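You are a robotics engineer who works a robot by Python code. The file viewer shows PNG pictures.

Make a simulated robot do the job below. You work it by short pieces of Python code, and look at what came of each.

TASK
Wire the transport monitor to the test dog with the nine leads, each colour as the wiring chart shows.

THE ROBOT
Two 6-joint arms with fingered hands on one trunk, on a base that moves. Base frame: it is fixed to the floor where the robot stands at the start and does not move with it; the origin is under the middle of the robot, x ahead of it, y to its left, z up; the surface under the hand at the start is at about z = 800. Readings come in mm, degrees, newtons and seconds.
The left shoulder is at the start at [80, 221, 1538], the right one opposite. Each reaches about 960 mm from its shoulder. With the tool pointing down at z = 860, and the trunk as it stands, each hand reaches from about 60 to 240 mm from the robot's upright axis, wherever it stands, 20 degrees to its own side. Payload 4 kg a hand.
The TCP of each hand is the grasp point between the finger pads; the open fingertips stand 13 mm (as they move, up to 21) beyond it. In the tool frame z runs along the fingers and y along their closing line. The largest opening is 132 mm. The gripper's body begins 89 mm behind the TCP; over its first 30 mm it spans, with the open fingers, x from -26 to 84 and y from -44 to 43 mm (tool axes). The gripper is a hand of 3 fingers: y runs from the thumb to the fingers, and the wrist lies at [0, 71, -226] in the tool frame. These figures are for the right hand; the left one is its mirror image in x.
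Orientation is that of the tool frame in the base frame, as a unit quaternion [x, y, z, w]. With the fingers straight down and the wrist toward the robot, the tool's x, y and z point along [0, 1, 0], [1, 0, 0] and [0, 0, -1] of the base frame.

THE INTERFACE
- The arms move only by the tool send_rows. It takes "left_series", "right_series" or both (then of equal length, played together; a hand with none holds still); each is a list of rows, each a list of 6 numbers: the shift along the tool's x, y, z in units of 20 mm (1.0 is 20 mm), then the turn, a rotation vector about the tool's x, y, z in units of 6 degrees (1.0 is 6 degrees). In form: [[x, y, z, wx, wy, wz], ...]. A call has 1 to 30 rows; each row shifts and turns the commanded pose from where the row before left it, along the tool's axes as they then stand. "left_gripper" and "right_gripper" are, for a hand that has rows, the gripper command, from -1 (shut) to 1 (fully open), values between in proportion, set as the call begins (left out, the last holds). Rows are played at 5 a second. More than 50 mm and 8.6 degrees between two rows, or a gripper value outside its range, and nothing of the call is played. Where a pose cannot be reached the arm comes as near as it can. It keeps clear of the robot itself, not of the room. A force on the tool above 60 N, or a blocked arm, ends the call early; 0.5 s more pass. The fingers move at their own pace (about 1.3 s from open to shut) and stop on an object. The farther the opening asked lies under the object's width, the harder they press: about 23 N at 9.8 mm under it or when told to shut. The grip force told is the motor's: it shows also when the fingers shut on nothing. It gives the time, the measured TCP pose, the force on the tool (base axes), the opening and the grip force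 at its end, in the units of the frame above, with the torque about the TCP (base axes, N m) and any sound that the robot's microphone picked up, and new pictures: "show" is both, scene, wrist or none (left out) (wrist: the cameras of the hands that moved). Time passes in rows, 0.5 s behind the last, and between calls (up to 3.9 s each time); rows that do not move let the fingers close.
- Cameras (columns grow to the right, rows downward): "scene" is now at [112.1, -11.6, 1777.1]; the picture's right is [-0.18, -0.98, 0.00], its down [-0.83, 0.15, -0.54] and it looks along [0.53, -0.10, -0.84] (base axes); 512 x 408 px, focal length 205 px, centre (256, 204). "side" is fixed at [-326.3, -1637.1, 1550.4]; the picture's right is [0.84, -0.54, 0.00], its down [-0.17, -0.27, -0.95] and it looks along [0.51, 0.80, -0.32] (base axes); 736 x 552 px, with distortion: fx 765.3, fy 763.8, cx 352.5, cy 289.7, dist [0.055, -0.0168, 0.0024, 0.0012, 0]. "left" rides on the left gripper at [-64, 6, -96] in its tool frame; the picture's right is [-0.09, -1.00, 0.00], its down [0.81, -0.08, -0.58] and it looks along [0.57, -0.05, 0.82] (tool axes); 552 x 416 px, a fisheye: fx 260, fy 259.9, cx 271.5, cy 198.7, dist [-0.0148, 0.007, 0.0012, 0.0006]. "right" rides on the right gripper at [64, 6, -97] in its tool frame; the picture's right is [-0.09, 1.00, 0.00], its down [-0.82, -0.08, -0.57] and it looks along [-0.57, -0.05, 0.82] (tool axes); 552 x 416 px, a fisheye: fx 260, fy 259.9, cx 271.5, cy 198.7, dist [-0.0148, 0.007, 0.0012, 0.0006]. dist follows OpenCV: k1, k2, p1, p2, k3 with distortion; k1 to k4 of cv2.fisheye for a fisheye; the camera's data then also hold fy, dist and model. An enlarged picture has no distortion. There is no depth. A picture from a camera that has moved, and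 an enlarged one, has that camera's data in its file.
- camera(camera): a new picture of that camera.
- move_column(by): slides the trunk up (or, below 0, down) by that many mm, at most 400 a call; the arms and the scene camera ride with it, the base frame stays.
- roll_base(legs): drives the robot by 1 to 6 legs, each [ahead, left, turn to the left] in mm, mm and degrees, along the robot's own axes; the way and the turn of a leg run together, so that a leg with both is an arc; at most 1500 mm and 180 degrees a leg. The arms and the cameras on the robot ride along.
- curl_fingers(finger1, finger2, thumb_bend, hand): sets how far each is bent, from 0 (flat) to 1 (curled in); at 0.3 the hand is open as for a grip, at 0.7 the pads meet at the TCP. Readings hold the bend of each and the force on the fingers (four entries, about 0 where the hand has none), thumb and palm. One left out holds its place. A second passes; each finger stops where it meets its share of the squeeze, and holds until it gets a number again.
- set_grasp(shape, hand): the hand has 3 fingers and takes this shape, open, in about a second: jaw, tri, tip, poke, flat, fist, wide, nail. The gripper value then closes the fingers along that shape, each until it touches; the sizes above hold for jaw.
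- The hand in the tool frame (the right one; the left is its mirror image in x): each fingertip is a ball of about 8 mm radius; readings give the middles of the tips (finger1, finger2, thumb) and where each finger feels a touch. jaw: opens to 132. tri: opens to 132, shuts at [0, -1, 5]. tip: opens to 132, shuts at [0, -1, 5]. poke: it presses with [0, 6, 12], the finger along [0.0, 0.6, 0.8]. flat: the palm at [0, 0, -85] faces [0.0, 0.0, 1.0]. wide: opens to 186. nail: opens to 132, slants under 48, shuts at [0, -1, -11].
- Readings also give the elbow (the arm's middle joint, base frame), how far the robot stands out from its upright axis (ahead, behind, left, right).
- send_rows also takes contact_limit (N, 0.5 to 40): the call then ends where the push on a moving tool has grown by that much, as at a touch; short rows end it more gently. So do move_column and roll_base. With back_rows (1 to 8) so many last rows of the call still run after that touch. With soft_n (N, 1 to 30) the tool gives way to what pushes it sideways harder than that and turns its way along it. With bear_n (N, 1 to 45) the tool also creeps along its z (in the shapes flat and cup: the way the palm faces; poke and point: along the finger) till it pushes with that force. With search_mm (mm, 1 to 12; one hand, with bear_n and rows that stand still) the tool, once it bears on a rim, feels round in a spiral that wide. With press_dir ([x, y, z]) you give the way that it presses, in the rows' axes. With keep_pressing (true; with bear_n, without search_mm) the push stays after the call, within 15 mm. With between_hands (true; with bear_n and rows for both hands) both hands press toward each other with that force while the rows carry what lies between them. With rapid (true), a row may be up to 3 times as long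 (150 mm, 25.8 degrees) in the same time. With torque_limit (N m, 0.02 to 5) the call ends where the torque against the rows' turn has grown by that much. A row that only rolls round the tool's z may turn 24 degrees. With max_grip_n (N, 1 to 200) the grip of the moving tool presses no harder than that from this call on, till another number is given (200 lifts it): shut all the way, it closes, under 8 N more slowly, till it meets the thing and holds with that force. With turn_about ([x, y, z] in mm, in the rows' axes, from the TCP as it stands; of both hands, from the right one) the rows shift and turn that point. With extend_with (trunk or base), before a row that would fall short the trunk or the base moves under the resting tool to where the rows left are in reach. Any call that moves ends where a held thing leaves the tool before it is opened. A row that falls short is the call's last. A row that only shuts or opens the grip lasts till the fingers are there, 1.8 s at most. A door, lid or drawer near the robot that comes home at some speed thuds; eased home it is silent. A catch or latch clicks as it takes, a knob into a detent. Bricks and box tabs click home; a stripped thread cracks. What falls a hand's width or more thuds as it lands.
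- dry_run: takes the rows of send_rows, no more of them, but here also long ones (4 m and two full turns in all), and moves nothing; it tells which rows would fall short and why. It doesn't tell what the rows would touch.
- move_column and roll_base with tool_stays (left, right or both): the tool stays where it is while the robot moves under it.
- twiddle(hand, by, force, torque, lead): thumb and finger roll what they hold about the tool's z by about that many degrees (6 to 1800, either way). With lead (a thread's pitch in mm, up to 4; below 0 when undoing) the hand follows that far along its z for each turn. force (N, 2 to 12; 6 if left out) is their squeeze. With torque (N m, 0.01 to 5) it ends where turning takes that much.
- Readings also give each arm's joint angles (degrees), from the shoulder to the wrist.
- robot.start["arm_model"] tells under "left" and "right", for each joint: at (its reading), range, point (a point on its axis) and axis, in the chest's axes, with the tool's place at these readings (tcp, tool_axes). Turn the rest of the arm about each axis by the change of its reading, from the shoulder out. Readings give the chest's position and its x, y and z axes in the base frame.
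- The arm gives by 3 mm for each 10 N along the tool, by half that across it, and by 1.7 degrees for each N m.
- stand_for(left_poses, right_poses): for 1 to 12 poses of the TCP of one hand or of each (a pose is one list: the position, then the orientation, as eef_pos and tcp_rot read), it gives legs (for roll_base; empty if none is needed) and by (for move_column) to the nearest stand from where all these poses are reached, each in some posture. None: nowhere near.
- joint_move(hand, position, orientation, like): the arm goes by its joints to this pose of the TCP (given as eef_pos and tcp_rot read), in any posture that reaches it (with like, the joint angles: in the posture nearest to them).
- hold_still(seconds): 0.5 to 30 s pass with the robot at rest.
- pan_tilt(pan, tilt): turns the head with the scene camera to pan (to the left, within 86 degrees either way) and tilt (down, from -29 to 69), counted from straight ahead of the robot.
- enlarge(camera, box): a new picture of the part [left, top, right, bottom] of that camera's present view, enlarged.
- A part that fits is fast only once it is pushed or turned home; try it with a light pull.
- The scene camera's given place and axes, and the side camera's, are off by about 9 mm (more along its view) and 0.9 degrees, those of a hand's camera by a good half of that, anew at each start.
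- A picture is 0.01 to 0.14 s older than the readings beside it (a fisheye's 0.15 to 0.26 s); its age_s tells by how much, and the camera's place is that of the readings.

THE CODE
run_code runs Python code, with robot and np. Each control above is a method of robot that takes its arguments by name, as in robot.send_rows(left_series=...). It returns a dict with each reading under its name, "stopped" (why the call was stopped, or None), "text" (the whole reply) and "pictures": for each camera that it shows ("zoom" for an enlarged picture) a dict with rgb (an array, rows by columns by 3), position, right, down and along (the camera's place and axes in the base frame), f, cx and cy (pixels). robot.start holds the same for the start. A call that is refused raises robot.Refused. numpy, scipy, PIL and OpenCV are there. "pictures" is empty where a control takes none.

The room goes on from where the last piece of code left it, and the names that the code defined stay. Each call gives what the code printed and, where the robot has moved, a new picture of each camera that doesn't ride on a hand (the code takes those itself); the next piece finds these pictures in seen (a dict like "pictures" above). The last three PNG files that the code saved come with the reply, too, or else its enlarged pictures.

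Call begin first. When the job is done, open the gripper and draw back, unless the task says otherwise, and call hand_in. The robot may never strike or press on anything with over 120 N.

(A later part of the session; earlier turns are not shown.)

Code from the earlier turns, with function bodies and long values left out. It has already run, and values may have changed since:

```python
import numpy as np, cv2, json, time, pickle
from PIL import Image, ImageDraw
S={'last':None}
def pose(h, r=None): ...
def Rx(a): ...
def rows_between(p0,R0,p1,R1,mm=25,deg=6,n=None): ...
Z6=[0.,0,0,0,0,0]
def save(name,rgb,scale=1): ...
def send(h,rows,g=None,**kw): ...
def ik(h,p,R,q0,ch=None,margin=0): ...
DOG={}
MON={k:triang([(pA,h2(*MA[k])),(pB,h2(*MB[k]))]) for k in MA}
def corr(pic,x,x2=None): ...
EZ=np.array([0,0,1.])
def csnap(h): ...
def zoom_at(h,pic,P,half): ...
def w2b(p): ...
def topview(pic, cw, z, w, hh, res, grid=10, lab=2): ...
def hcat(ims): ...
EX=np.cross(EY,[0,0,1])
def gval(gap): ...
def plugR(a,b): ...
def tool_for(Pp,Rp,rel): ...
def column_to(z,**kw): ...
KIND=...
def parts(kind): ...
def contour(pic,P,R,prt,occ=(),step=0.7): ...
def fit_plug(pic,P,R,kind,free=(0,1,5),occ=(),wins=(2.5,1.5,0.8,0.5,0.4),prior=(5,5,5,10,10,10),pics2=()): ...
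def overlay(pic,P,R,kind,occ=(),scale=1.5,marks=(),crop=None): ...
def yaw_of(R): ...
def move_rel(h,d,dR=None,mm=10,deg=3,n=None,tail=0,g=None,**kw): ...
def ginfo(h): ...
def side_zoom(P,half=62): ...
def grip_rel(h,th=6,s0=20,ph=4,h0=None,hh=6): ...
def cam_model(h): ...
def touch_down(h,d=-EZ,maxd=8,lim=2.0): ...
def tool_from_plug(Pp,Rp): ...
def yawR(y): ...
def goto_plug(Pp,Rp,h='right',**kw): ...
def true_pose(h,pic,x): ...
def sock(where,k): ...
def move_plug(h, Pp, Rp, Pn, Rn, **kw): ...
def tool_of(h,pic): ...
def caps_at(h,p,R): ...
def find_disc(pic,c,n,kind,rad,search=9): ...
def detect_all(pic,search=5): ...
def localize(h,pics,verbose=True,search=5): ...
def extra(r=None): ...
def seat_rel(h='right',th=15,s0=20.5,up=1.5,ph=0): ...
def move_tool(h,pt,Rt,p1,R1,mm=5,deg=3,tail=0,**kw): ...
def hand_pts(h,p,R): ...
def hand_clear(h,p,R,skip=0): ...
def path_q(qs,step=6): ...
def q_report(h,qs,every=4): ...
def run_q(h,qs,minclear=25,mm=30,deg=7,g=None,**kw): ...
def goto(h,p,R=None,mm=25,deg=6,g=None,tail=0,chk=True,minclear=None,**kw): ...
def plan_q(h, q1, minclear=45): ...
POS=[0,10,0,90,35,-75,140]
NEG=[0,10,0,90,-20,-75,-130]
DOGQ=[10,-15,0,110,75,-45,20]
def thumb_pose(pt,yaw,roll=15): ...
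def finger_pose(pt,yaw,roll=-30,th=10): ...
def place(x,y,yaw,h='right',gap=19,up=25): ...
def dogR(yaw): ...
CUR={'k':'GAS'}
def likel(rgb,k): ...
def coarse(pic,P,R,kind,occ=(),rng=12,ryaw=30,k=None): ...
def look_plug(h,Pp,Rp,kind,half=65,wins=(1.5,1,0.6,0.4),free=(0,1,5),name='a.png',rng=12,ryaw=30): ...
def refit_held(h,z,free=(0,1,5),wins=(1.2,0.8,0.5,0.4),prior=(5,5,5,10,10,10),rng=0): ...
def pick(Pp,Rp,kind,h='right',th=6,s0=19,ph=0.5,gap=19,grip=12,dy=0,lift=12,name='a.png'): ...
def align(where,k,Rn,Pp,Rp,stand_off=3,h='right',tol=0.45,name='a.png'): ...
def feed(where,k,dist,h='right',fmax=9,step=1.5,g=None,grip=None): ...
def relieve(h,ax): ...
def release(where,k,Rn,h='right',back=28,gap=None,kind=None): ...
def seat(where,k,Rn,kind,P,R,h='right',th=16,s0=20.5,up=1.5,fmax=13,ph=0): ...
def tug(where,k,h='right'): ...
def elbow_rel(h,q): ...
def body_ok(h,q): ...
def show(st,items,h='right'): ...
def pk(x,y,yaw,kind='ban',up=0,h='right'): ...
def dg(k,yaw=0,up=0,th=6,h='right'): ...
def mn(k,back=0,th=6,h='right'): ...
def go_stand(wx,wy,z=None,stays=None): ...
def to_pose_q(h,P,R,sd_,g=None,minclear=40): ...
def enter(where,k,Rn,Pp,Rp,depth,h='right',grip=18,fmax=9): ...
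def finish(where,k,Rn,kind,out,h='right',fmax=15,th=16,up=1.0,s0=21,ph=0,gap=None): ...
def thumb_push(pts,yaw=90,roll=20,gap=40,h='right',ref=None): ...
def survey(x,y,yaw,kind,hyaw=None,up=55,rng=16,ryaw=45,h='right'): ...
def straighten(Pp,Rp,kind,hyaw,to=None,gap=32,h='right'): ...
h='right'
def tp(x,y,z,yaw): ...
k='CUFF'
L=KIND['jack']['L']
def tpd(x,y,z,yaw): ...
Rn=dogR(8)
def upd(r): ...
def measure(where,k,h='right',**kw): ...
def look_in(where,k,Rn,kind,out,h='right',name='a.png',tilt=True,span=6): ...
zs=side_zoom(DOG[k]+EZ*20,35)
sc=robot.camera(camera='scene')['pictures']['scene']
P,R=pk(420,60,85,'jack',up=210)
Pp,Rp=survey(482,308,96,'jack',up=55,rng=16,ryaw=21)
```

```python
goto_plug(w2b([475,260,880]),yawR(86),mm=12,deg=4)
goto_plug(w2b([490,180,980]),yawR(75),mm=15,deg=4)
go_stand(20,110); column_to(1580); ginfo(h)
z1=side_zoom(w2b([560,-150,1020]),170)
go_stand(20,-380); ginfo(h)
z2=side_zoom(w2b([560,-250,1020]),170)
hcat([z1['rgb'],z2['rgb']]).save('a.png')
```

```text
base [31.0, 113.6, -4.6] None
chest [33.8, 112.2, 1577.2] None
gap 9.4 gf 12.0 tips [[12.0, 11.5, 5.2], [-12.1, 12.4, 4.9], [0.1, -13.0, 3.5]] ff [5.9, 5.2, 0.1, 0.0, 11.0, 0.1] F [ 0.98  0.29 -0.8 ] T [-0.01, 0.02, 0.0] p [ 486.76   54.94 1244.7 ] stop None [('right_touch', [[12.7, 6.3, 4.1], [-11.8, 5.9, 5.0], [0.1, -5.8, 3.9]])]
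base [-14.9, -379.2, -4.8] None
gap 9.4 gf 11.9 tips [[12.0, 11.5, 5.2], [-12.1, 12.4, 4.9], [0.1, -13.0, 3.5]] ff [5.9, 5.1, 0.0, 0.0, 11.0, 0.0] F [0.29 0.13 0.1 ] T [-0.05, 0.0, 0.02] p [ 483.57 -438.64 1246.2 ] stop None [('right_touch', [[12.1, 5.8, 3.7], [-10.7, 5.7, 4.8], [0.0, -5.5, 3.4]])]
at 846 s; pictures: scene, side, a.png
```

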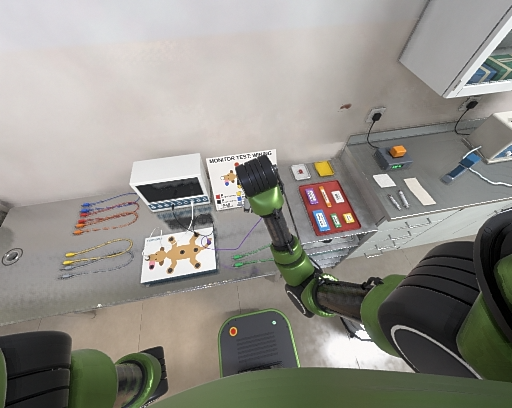

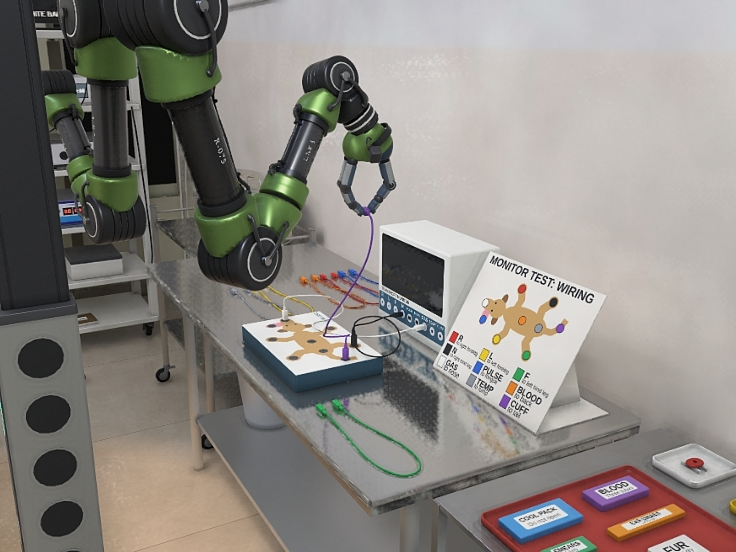

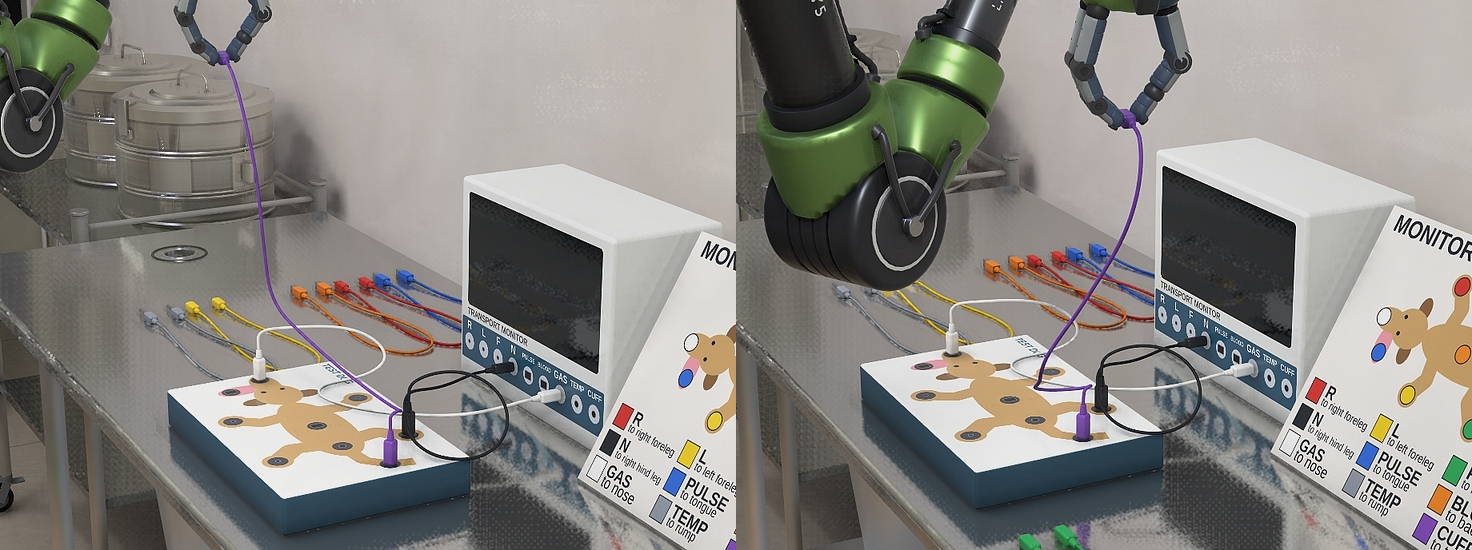

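```python
show((20,-380,1580),[('a',tp(600,-560,1200,20),NEG)])
goto_plug(w2b([600,-560,1190]),yawR(20),mm=15,deg=4); column_to(1350); ginfo(h)
z1=side_zoom(w2b([560,-330,920]),130)
show((20,-380,1350),[('a',tp(680,-420,920,10),NEG)])
goto_plug(w2b([670,-430,930]),yawR(12),mm=15,deg=4,tail=2)
z2=side_zoom(w2b([560,-330,920]),130)
hcat([z1['rgb'],z2['rgb']]).save('a.png')
```

```text
stand (20, -380, 1580)
    a [ -12.   20.  110.  -41. -111. -120.] err 0.1 margin 4 arm 384 body 226
chest [-12.9, -380.9, 1348.7] None
gap 8.7 gf 11.8 tips [[12.0, 11.5, 5.2], [-12.5, 10.7, 4.5], [0.1, -13.0, 3.5]] ff [5.0, 5.8, 0.0, 0.0, 10.8, 0.1] F [-0.13 -0.81 -0.4 ] T [0.0, 0.02, -0.02] p [ 584.03 -568.12  970.3 ] stop None [('right_touch', [[11.7, 5.8, 4.6], [-10.6, 5.9, 4.9], [-0.3, -6.4, 3.1]])]
stand (20, -380, 1350)
    a [ -25.   35.   75.  -43. -109.  -90.] err 0.0 margin 6 arm 194 body 291
at 856 s; pictures: scene, side, a.png
```

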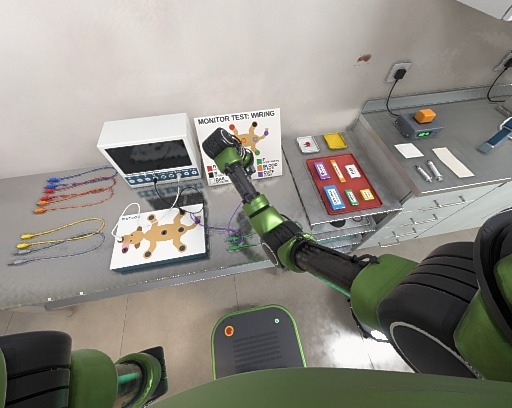

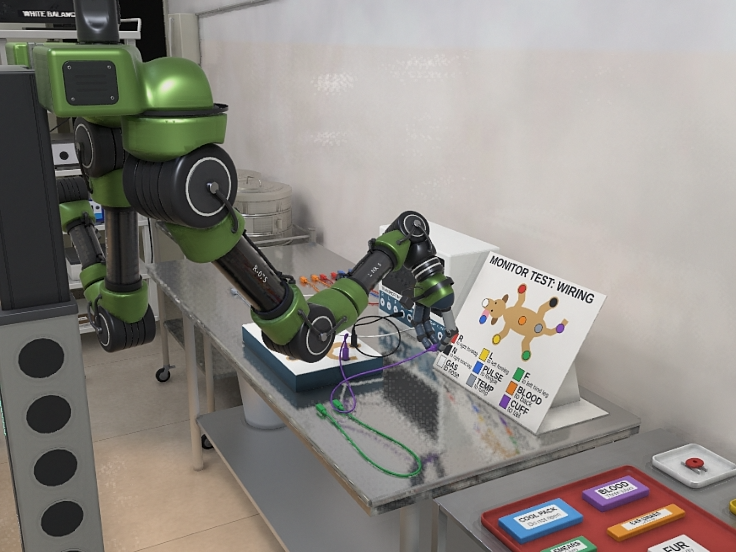

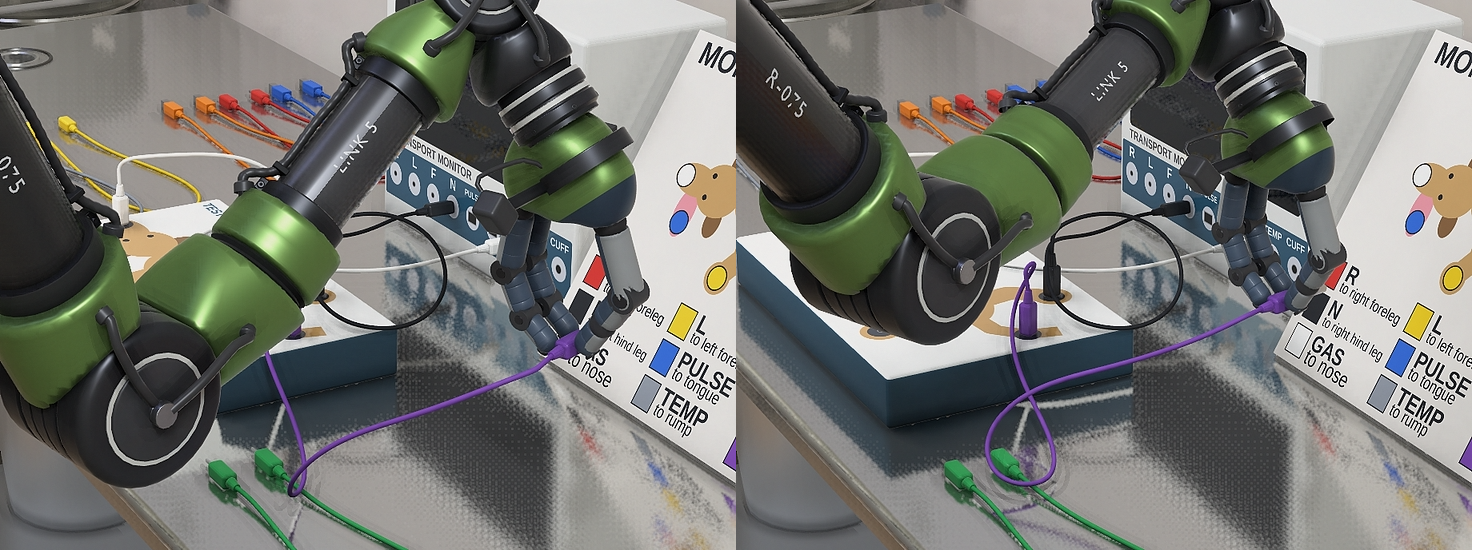

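```python
go_stand(40,-150,stays='right')
goto_plug(w2b([735,-340,935]),yawR(5),mm=15,deg=4)
go_stand(40,30,stays='right')
goto_plug(w2b([755,-235,900]),yawR(0),mm=15,deg=4)
column_to(1300,tool_stays='right')
Rn=plugR(EX,EZ)
goto_plug(MON[k]-EX*(L+14),Rn,mm=8,deg=3,tail=3); ginfo(h)
Pp,Rp,tip=measure('m',k,wins=(4,3,2,1,0.5,0.4))
zs=side_zoom(MON[k]-EX*30,35); save('b.png',zs['rgb'],1.4)
```

```text
base [27.7, -159.4, -4.8] None
base [42.2, 28.5, -5.0] None
chest [44.1, 27.6, 1302.9] None
gap 9.3 gf 12.1 tips [[11.9, 11.8, 5.3], [-12.3, 11.8, 5.2], [0.1, -13.0, 3.5]] ff [5.3, 5.1, 0.0, 0.1, 10.5, 0.0] F [-0.19  0.17 -0.18] T [-0.02, -0.01, -0.02] p [ 749.1  -224.51  860.2 ] stop None [('right_touch', [[12.1, 5.5, 5.2], [-10.4, 6.3, 5.0], [0.2, -6.2, 3.7]])]
loc ['mL', 'mF', 'mPULSE', 'mCUFF', 'mCUFF*'] [ 0.28 -0.91 -1.19] [-0.07  0.03 -0.04 -0.26 -0.28] sd [0.41 0.35 0.4 ] rms 0.45
held t [-14.67  -0.72  11.39] axis [-1.   -0.02  0.08] moved [ 0.09  0.12 -0.01] inl 0.87 116
socket - tip (work) [12.7  -0.13  0.35] axis [1.   0.02 0.03] top [-0.03  0.    1.  ] cam-eef [ 0.74  0.22 -1.59]
at 873 s; pictures: scene, side, a.png, b.png
```

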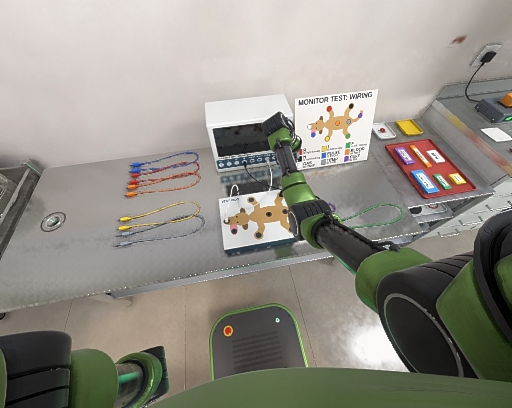

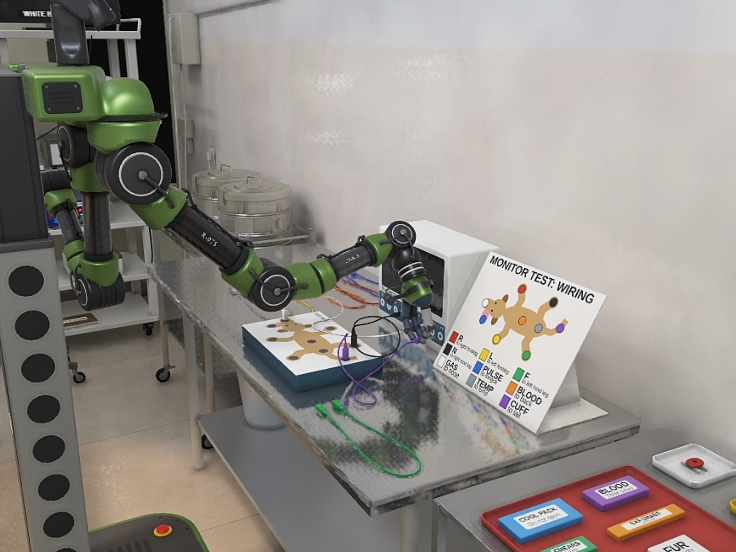

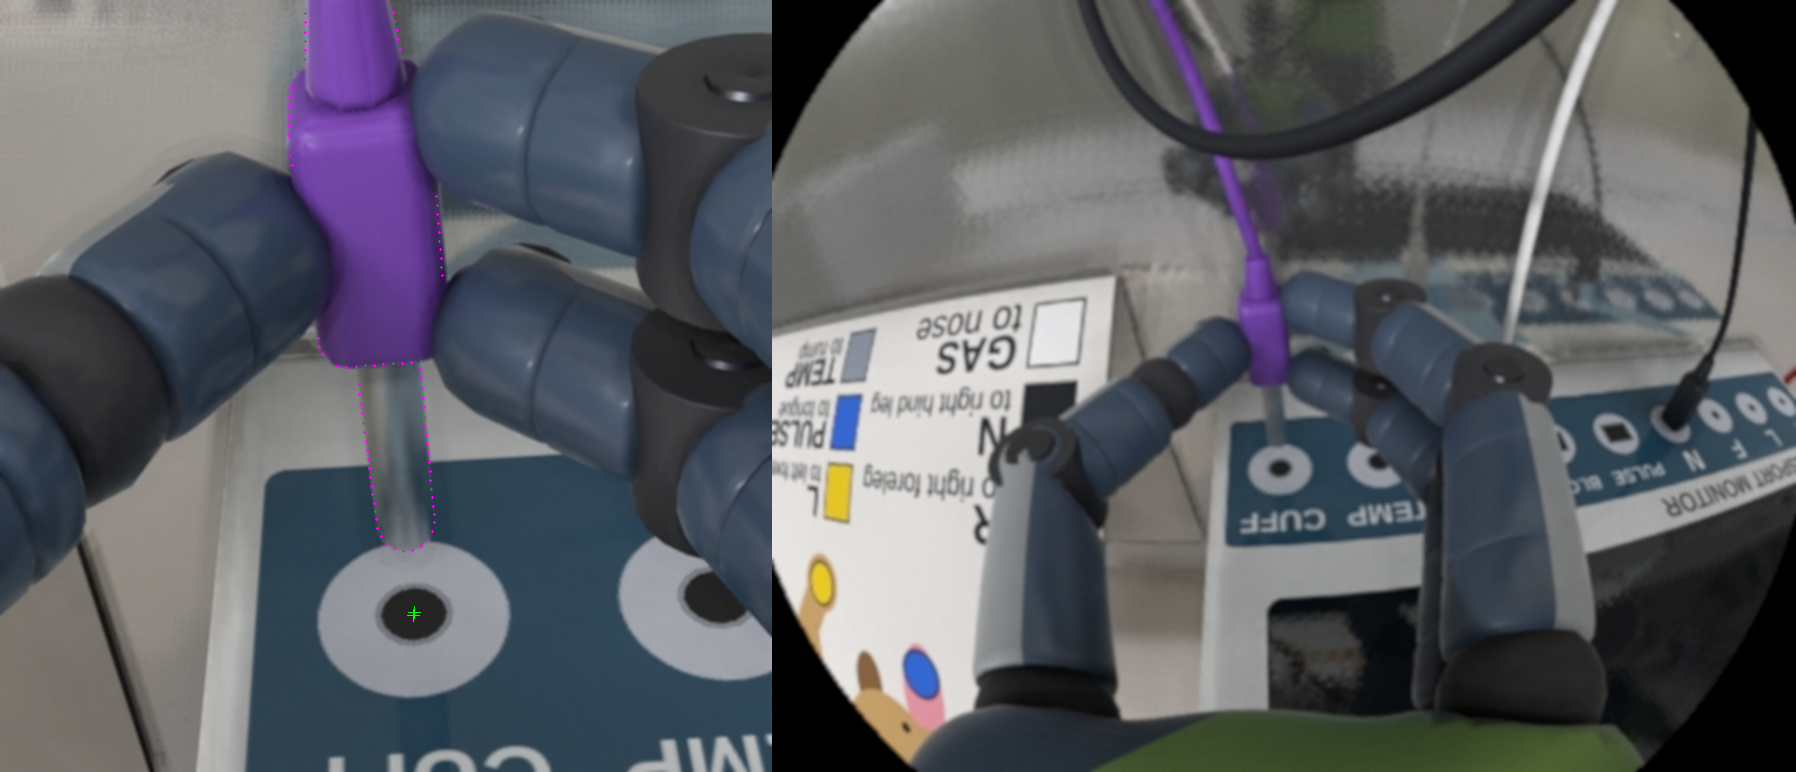

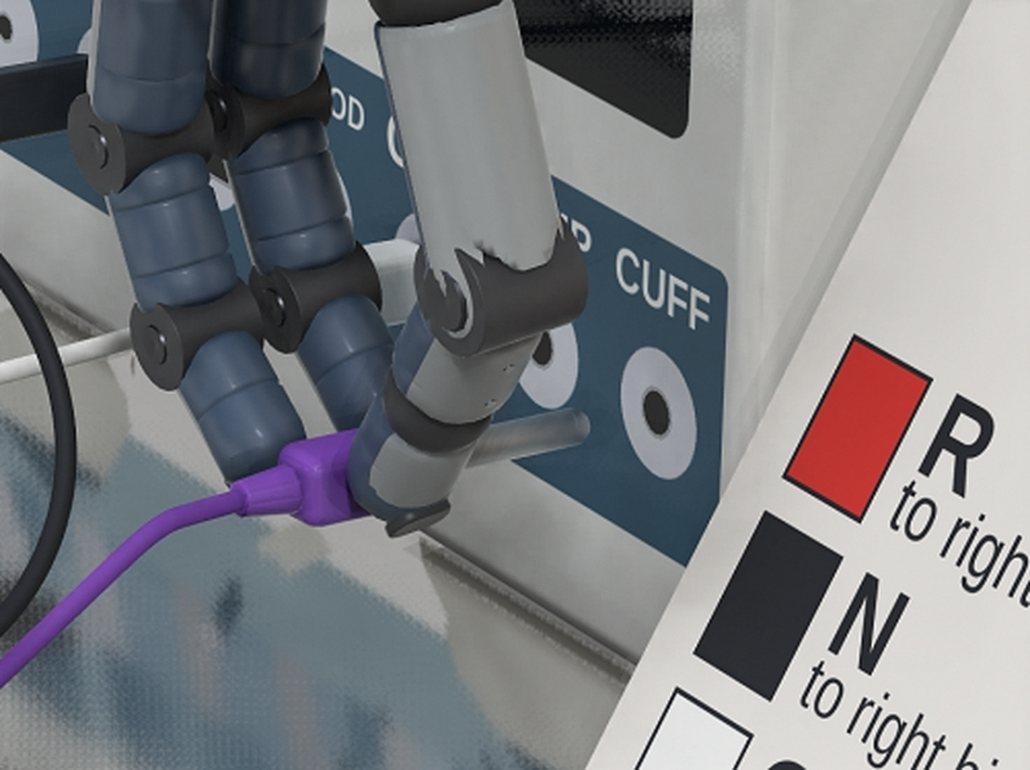

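```python
Pp,Rp,tip=enter('m',k,Rn,Pp,Rp,depth=12)
```

```text
loc ['mF', 'mPULSE', 'mCUFF', 'mCUFF*'] [-0.33 -1.34 -0.38] [ 0.01  0.01 -0.06 -0.46 -0.48] sd [0.39 0.35 0.39] rms 0.49
held t [-14.77  -0.74  11.39] axis [-1.   -0.01  0.07] moved [-0.1  -0.02  0.01] inl 0.85 116
socket - tip (work) [ 1.71  1.02 -0.71] axis [1.   0.   0.01] top [-0.01 -0.    1.  ] cam-eef [ 0.81 -0.44 -1.44]
loc ['mF', 'mPULSE', 'mCUFF', 'mCUFF*'] [-0.32 -0.49 -1.43] [ 0.02  0.03 -0.06 -0.44 -0.49] sd [0.39 0.35 0.4 ] rms 0.52
held t [-14.75  -0.74  11.39] axis [-1.   -0.01  0.07] moved [ 0.02  0.   -0.  ] inl 0.83 116
socket - tip (work) [ 2.05 -0.75  0.47] axis [ 1.  0. -0.] top [ 0. -0.  1.] cam-eef [ 0.63 -0.85  0.05]
loc ['mF', 'mPULSE', 'mCUFF', 'mCUFF*'] [-0.42 -0.59 -1.43] [ 0.02  0.03 -0.06 -0.4  -0.49] sd [0.39 0.35 0.4 ] rms 0.52
held t [-14.76  -0.74  11.39] axis [-1.   -0.01  0.07] moved [-0.01 -0.    0.  ] inl 0.83 116
socket - tip (work) [ 2.19 -0.33  0.15] axis [ 1.  0. -0.] top [ 0. -0.  1.] cam-eef [ 0.55 -0.95  0.16]
feed (mm, axial N, side N) [(1.5, 0.4, 0.3), (3.0, 0.3, 0.3), (4.5, 0.1, 0.4), (np.float64(5.7), 0.2, 0.4)]
loc ['mPULSE', 'mCUFF', 'mCUFF*'] [ 0.38  0.14 -1.47] [-0.    0.02 -0.03 -0.38 -0.46] sd [0.39 0.35 0.4 ] rms 0.52
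held t [-14.85  -0.74  11.4 ] axis [-1.   -0.01  0.06] moved [-0.09 -0.01  0.01] inl 0.86 119
socket - tip (work) [-3.52  0.18  0.06] axis [1.   0.   0.01] top [-0.01 -0.    1.  ] cam-eef [ 0.81 -1.1  -1.03]
feed (mm, axial N, side N) [(1.5, 0.1, 0.6), (3.0, 0.1, 0.7), (4.5, 0.2, 0.1), (6.0, 0.1, 0.4), (7.5, 0.1, 0.7), (9.0, 1.3, 0.4), (np.float64(10.5), 3.7, 0.4)]
gap 9.1 gf 18.6 tips [[11.9, 11.8, 5.3], [-12.1, 10.6, 4.8], [0.3, -11.9, 3.3]] ff [7.8, 8.9, 0.1, 0.1, 16.4, 0.1] F [-3.72 -0.31 -0.25] T [-0.01, 0.0, 0.0] p [ 775.44 -222.69  860.3 ] stop None [('right_touch', [[12.8, 6.1, 3.9], [-10.7, 6.3, 4.8], [0.8, -6.3, 3.9]])]
loc ['mF', 'mPULSE', 'mCUFF*'] [ 0.03 -0.26 -0.61] [ 0.01  0.01 -0.06  0.07 -0.25] sd [0.46 0.32 0.48] rms 0.28
held t [-14.7   -0.86  11.39] axis [-1.   -0.02  0.06] moved [ 0.15 -0.12 -0.01] inl 0.79 107
socket - tip (work) [-11.86  -0.05   0.6 ] axis [ 1.   -0.01  0.01] top [-0.01 -0.    1.  ] cam-eef [-0.72 -0.53 -0.8 ]
at 889 s; pictures: scene, side, a.png
```

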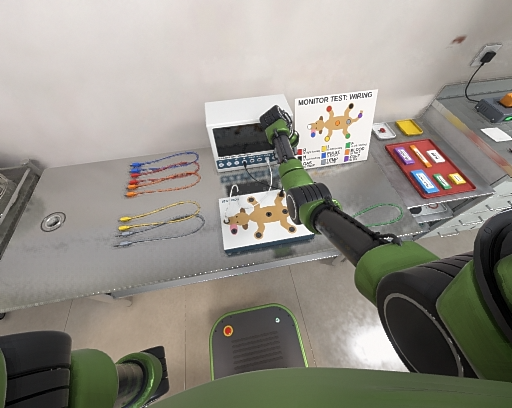

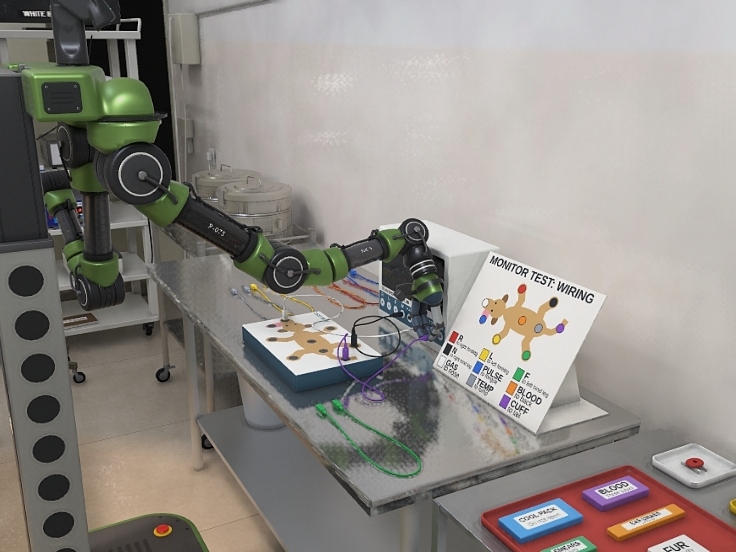

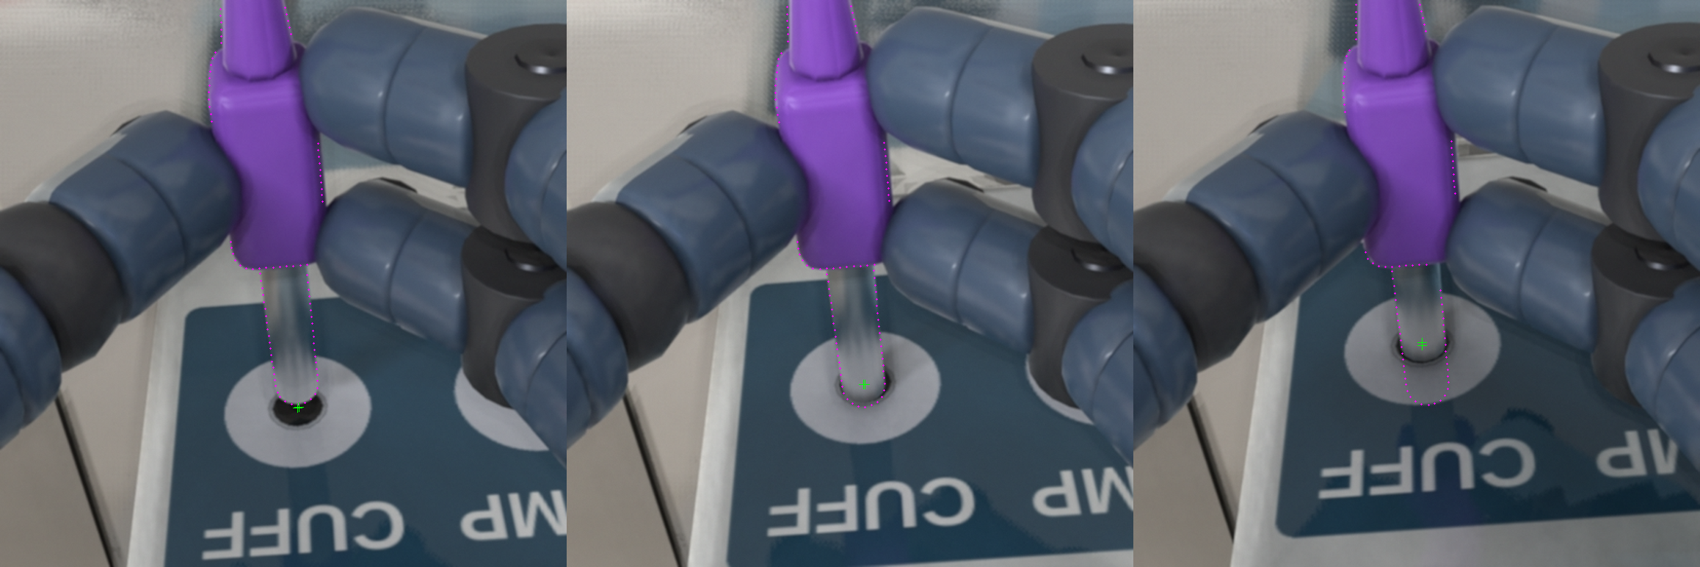

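```python
def seat(where,k,Rn,kind,P,R,h='right',th=16,s0=20.5,up=1.5,fmax=13,ph=0):
    Sx,ax=sock(where,k); rel=seat_rel(h,th,s0,up,ph); out=(Sx-P)@ax
    Rg=plugR(ax,R[:,2]); Pg=P-R[:,0]*16+ax*16          # straight, through the body's middle
    ro=np.degrees(np.arctan2(-Rg[:,2]@Rn[:,1],Rg[:,2]@Rn[:,2])); ro=(ro+45)%90-45; Rg=Rn@Rx(np.clip(ro,-6,6))
    w=KIND[kind]['w']; g=gval(w+6+(3 if abs(ro)>18 else 0))
    P1,R1=tool_for(Pg,Rg,rel); pt,Rt=tool_of(h,S['z'])
    send(h,rows_between(pt,Rt,P1+Rg[:,2]*17-ax*2,R1,5,3)+[Z6]*3,g=g)
    z=zoom_at(h,cam_model(h),P-R[:,0]*12,55); pt,Rt=tool_of(h,z); pic=csnap(h); x=localize(h,[pic,z]); z=corr(z,np.zeros(6),x); pt,Rt=tool_of(h,z)
    r=move_tool(h,pt,Rt,P1,R1,mm=2,contact_limit=3); st_=r['stopped']; send(h,[Z6]*3); ginfo(h)
    if st_ and np.linalg.norm(pose(h)[0]-P1)>5: raise Exception('blocked on the way to the grip')
    send(h,[Z6]*6,g=-1,max_grip_n=20); ginfo(h)
    feed(where,k,out+13,h,fmax=fmax,step=1.5); ginfo(h)
    z=zoom_at(h,cam_model(h),Sx-ax*12,55); S['seatim']=z['rgb']
out=finish('m',k,Rn,'jack',out=18,fmax=16)
```

```text
loc ['mCUFF*'] [-0.15 -0.59 -0.1 ] [-0.01  0.01 -0.01  0.    0.  ] sd [0.82 0.38 0.94] rms 0.17
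stands off 20.52 side -0.18 roll/pitch/yaw [0.49 0.22 0.56] inl 0.86
loc ['mL', 'mF', 'mPULSE', 'mCUFF*'] [ 0.05 -0.15 -0.4 ] [ 0.05  0.   -0.08  0.03 -0.4 ] sd [0.54 0.35 0.48] rms 0.34
gap 17.7 gf 0.0 tips [[11.6, 16.9, 5.3], [-12.8, 16.9, 5.4], [0.2, -18.1, 4.4]] ff [0.0, 0.1, 0.0, 0.0, 0.0, 0.0] F [-0.17  0.17  0.16] T [-0.01, -0.04, 0.01] p [ 765.79 -223.64  854.4 ] stop None []
gap 8.0 gf 20.3 tips [[11.6, 8.9, 5.7], [-11.9, 12.0, 6.4], [0.3, -11.1, 3.0]] ff [8.6, 11.3, 0.1, 0.1, 19.0, 0.1] F [-0.58  0.7  -0.1 ] T [0.03, 0.0, 0.02] p [ 764.03 -223.09  854.7 ] stop None [('right_touch', [[9.1, 4.7, 5.2], [-12.5, 6.9, 5.1], [0.0, -5.0, 3.0]])]
NOTE ['heard: snap']
feed (mm, axial N, side N) [(1.5, 2.5, 1.2), (3.0, 3.5, 1.2), (4.5, 2.8, 0.6), (6.0, 2.7, 1.2), (7.5, 2.9, 1.3), (9.0, 5.2, 1.4), (10.5, 7.3, 1.5), (12.0, 8.1, 1.8), (13.5, 11.0, 1.3), (15.0, 7.8, 1.3), (16.5, 7.8, 1.5), (18.0, 8.1, 1.1), (19.5, 8.6, 0.6), (21.0, 8.9, 0.7), (22.5, 8.8, 0.8), (24.0, 11.1, 0.4), (25.5, 14.0, 2.0), (27.0, 16.6, 1.8)]
gap 8.2 gf 20.2 tips [[11.6, 8.9, 5.7], [-11.7, 11.9, 4.8], [0.3, -11.1, 3.0]] ff [14.3, 11.6, 0.1, 0.1, 20.9, 0.1] F [-16.63   1.06   1.4 ] T [0.04, 0.06, 0.12] p [ 787.28 -223.75  854.5 ] stop None [('right_touch', [[8.1, 6.0, 4.5], [-12.3, 6.6, 5.4], [-0.1, -5.2, 3.4]])]
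loc ['mF', 'mPULSE', 'mBLOOD', 'mCUFF*'] [-1.33 -0.56 -1.6 ] [-0.    0.05 -0.08 -0.06 -0.32] sd [0.53 0.35 0.51] rms 0.57
stands off 0.52 side -0.01 roll/pitch/yaw [80.91  0.   -2.37] inl 0.71
sounds [(916.8, ['heard: snap'])]
at 928 s; pictures: scene, side, a.png
```

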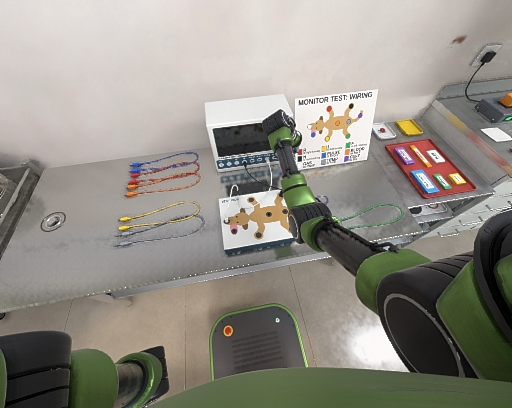

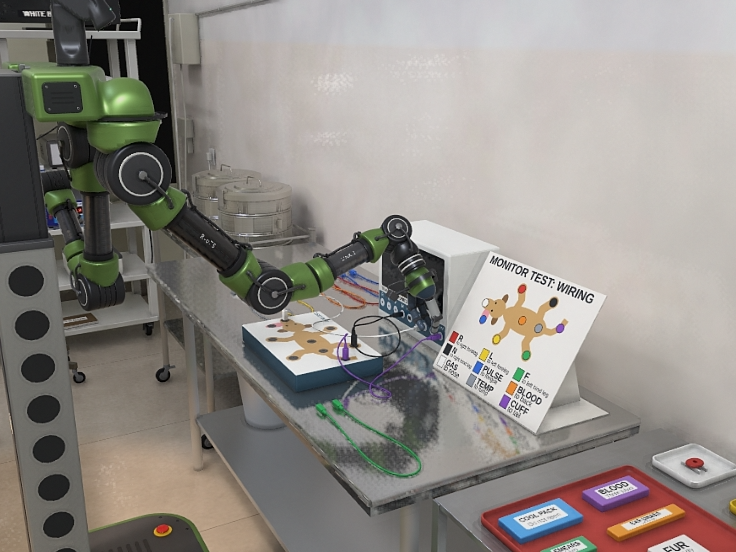

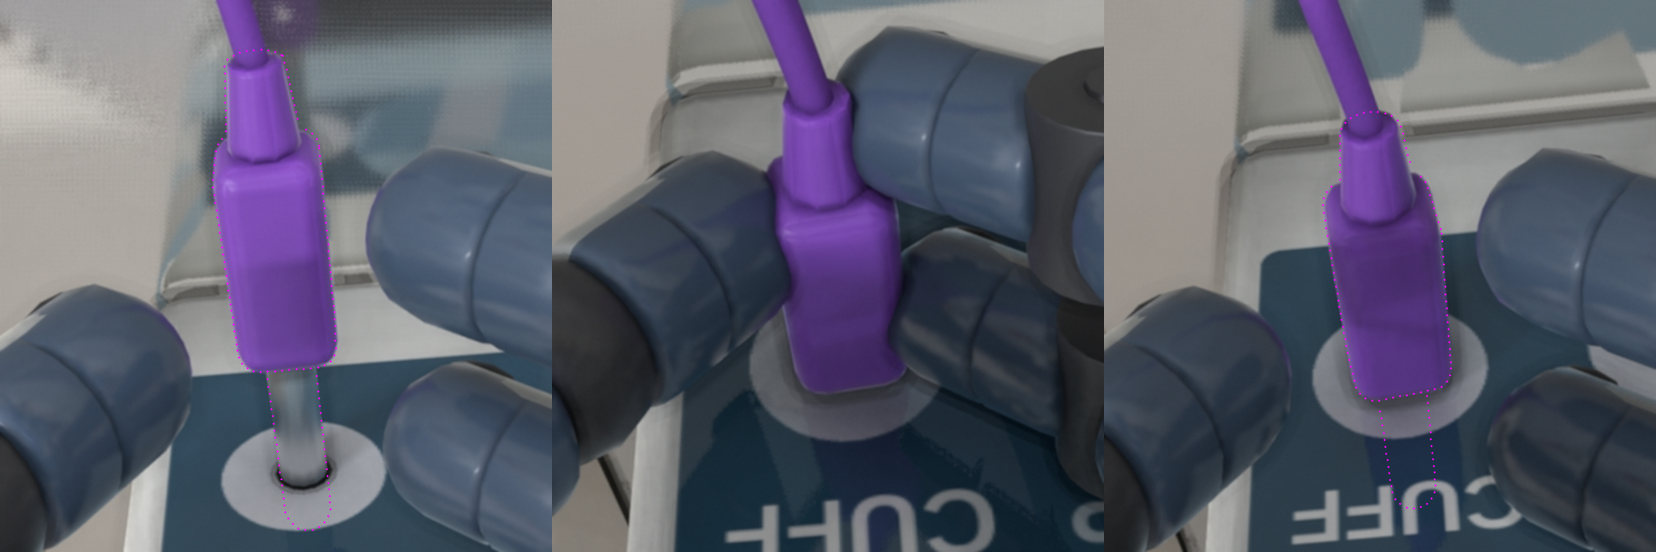

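```python
move_rel(h,EZ*55-EX*15,mm=10)
P,R=pk(700,-200,10,up=195); goto(h,P,R,g=gval(24))
column_to(1340)
go_stand(-20,230)
P,R=pk(500,230-412,90,'jack',up=200)
to_pose_q(h,P,R,POS,g=gval(24))
go_stand(-20,900,1320)
zs=side_zoom(w2b([600,-200,860]),90); save('b.png',zs['rgb'],1.4)
CUR['k']='TEMP'; k='TEMP'
Pp,Rp=survey(521,467,90,'jack',up=45,rng=10,ryaw=12)
```

```text
NOTE ['right hand out of reach, approached as far as the arm can: row 5 (row 5: joint 5 at its end (1 is at the shoulder); short by 7.0 mm and 1.0 degrees)']
chest [43.9, 28.7, 1335.3] None
base [0.4, 232.3, -5.0] None
plan clear 83
q [  32.2   24.2    0.   114.6   24.7 -104.7  163.7] min clear 83
base [59.6, 907.2, -5.1] None
chest [61.4, 905.9, 1321.9] None
plug [520.57 467.92 806.  ] yaw 90.5 score 0.75 inl 0.87 202 cam-eef [-0.16  2.29  0.09]
at 958 s; pictures: scene, side, b.png, a.png
```

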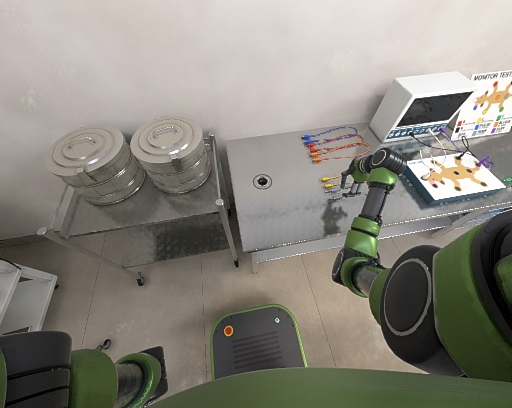

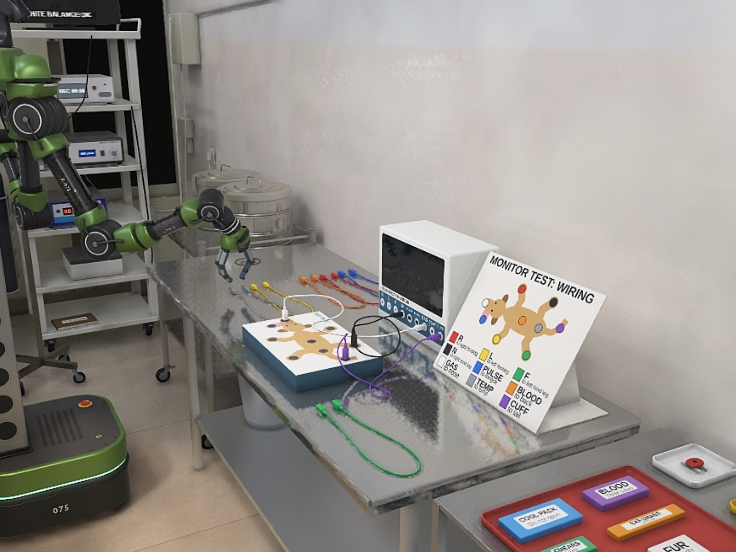

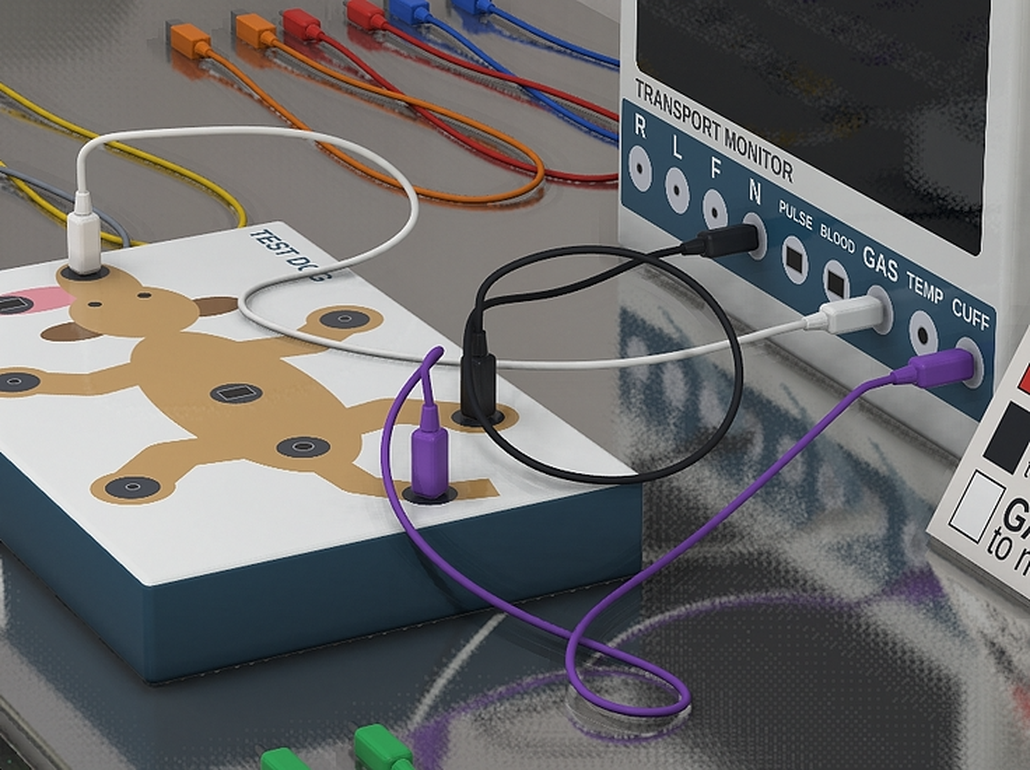

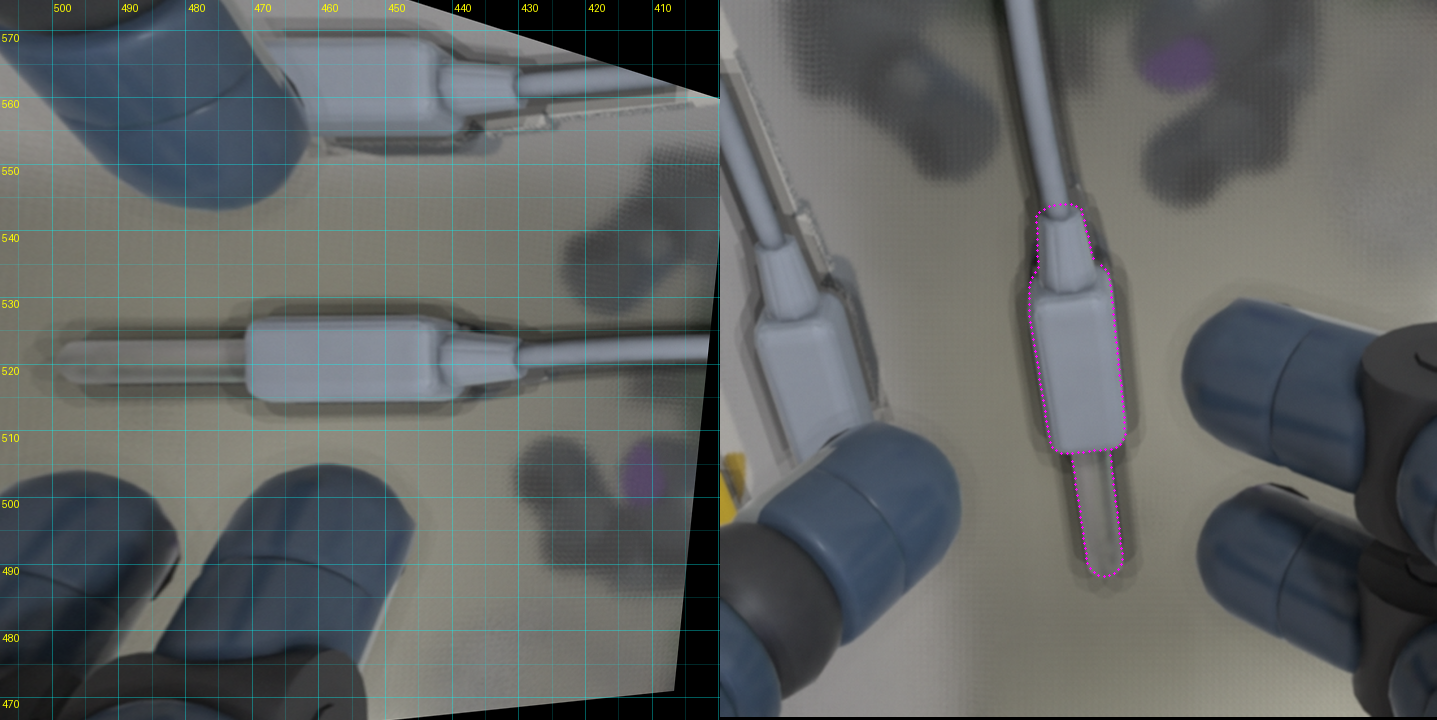

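```python
pick(Pp,Rp,'jack',s0=16,name='b.png')
goto_plug(w2b([510,470,900]),yawR(100),mm=15,deg=4)
q1,e=ik(h,*tpd(520,485,980,-8),DOGQ); run_q(h,[q1],mm=20,deg=6)
go_stand(-50,620); go_stand(-140,450); ginfo(h)
z1=side_zoom(w2b([480,200,850]),90)
go_stand(-140,280); ginfo(h)
z2=side_zoom(w2b([480,200,850]),90)
hcat([z1['rgb'],z2['rgb']]).save('a.png')
sc=S['last']['pictures']['scene']; topview(sc,(560,200),802,800,500,0.8,50,2).save('c.png')
```

```text
plug [521.06 467.53 806.  ] yaw 90.5 score 0.8 inl 0.82 201 cam-eef [-0.27  0.32  0.78]
gap 18.8 gf 0.0 tips [[12.3, 16.8, 5.8], [-12.2, 17.0, 4.8], [0.1, -17.5, 4.0]] ff [1.5, 0.1, 0.0, 0.0, 0.0, 0.0] F [ 0.42 -0.27  1.15] T [-0.03, 0.01, 0.05] p [521.75 449.54 817.  ] stop None [('right_touch', [[16.1, 15.8, 14.6], None, None])]
gap 9.8 gf 12.1 tips [[12.1, 10.5, 4.2], [-11.8, 11.6, 4.6], [0.2, -13.0, 2.9]] ff [5.8, 5.4, 0.0, 0.1, 10.8, 0.1] F [-0.38  0.12  1.56] T [-0.02, 0.0, -0.01] p [521.65 449.53 816.6 ] stop None [('right_touch', [[12.0, 5.6, 4.8], [-12.1, 5.8, 5.1], [0.2, -6.5, 3.9]])]
held t [-16.29  -0.95  11.55] axis [-0.99 -0.01  0.1 ] moved [-0.96 -1.2   0.09] inl 0.84 129
gap 9.8 gf 11.6 tips [[12.1, 10.5, 4.2], [-11.8, 11.6, 4.6], [0.2, -13.0, 2.9]] ff [5.3, 5.4, 0.0, 0.1, 10.8, 0.1] F [ 0.21  0.28 -0.05] T [-0.02, 0.01, -0.04] p [522.58 449.21 826.5 ] stop None [('right_touch', [[12.2, 5.9, 5.2], [-11.9, 5.9, 4.9], [0.6, -7.2, 4.0]])]
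held t [-16.23  -0.93  11.55] axis [-0.99 -0.    0.1 ] moved [ 0.07  0.01 -0.01] inl 0.87 130
q [ 46.7  -7.5   0.  116.3  81.2 -80.4  23.5] min clear 71
base [4.1, 625.0, -5.2] None
base [-95.3, 459.3, -5.0] None
gap 9.7 gf 12.2 tips [[12.1, 10.5, 4.2], [-11.8, 11.6, 4.6], [0.2, -13.0, 2.9]] ff [5.3, 5.5, 0.1, 0.0, 10.9, 0.0] F [ 0.33 -0.37 -0.7 ] T [-0.01, 0.01, -0.03] p [398.48  29.19 994.6 ] stop None [('right_touch', [[12.3, 6.3, 4.2], [-12.0, 6.1, 6.1], [-0.1, -7.7, 3.5]])]
base [-121.8, 288.2, -5.4] None
gap 9.7 gf 12.3 tips [[12.1, 10.5, 4.2], [-11.8, 11.6, 4.6], [0.2, -13.0, 2.9]] ff [5.4, 5.5, 0.1, 0.1, 10.8, 0.1] F [-0.62  0.15  0.4 ] T [0.04, 0.02, 0.02] p [ 390.41 -148.1   991.7 ] stop None [('right_touch', [[11.0, 5.5, 5.1], [-12.0, 5.8, 5.5], [0.6, -7.0, 4.2]])]
at 983 s; pictures: scene, side, b.png, a.png, c.png
```

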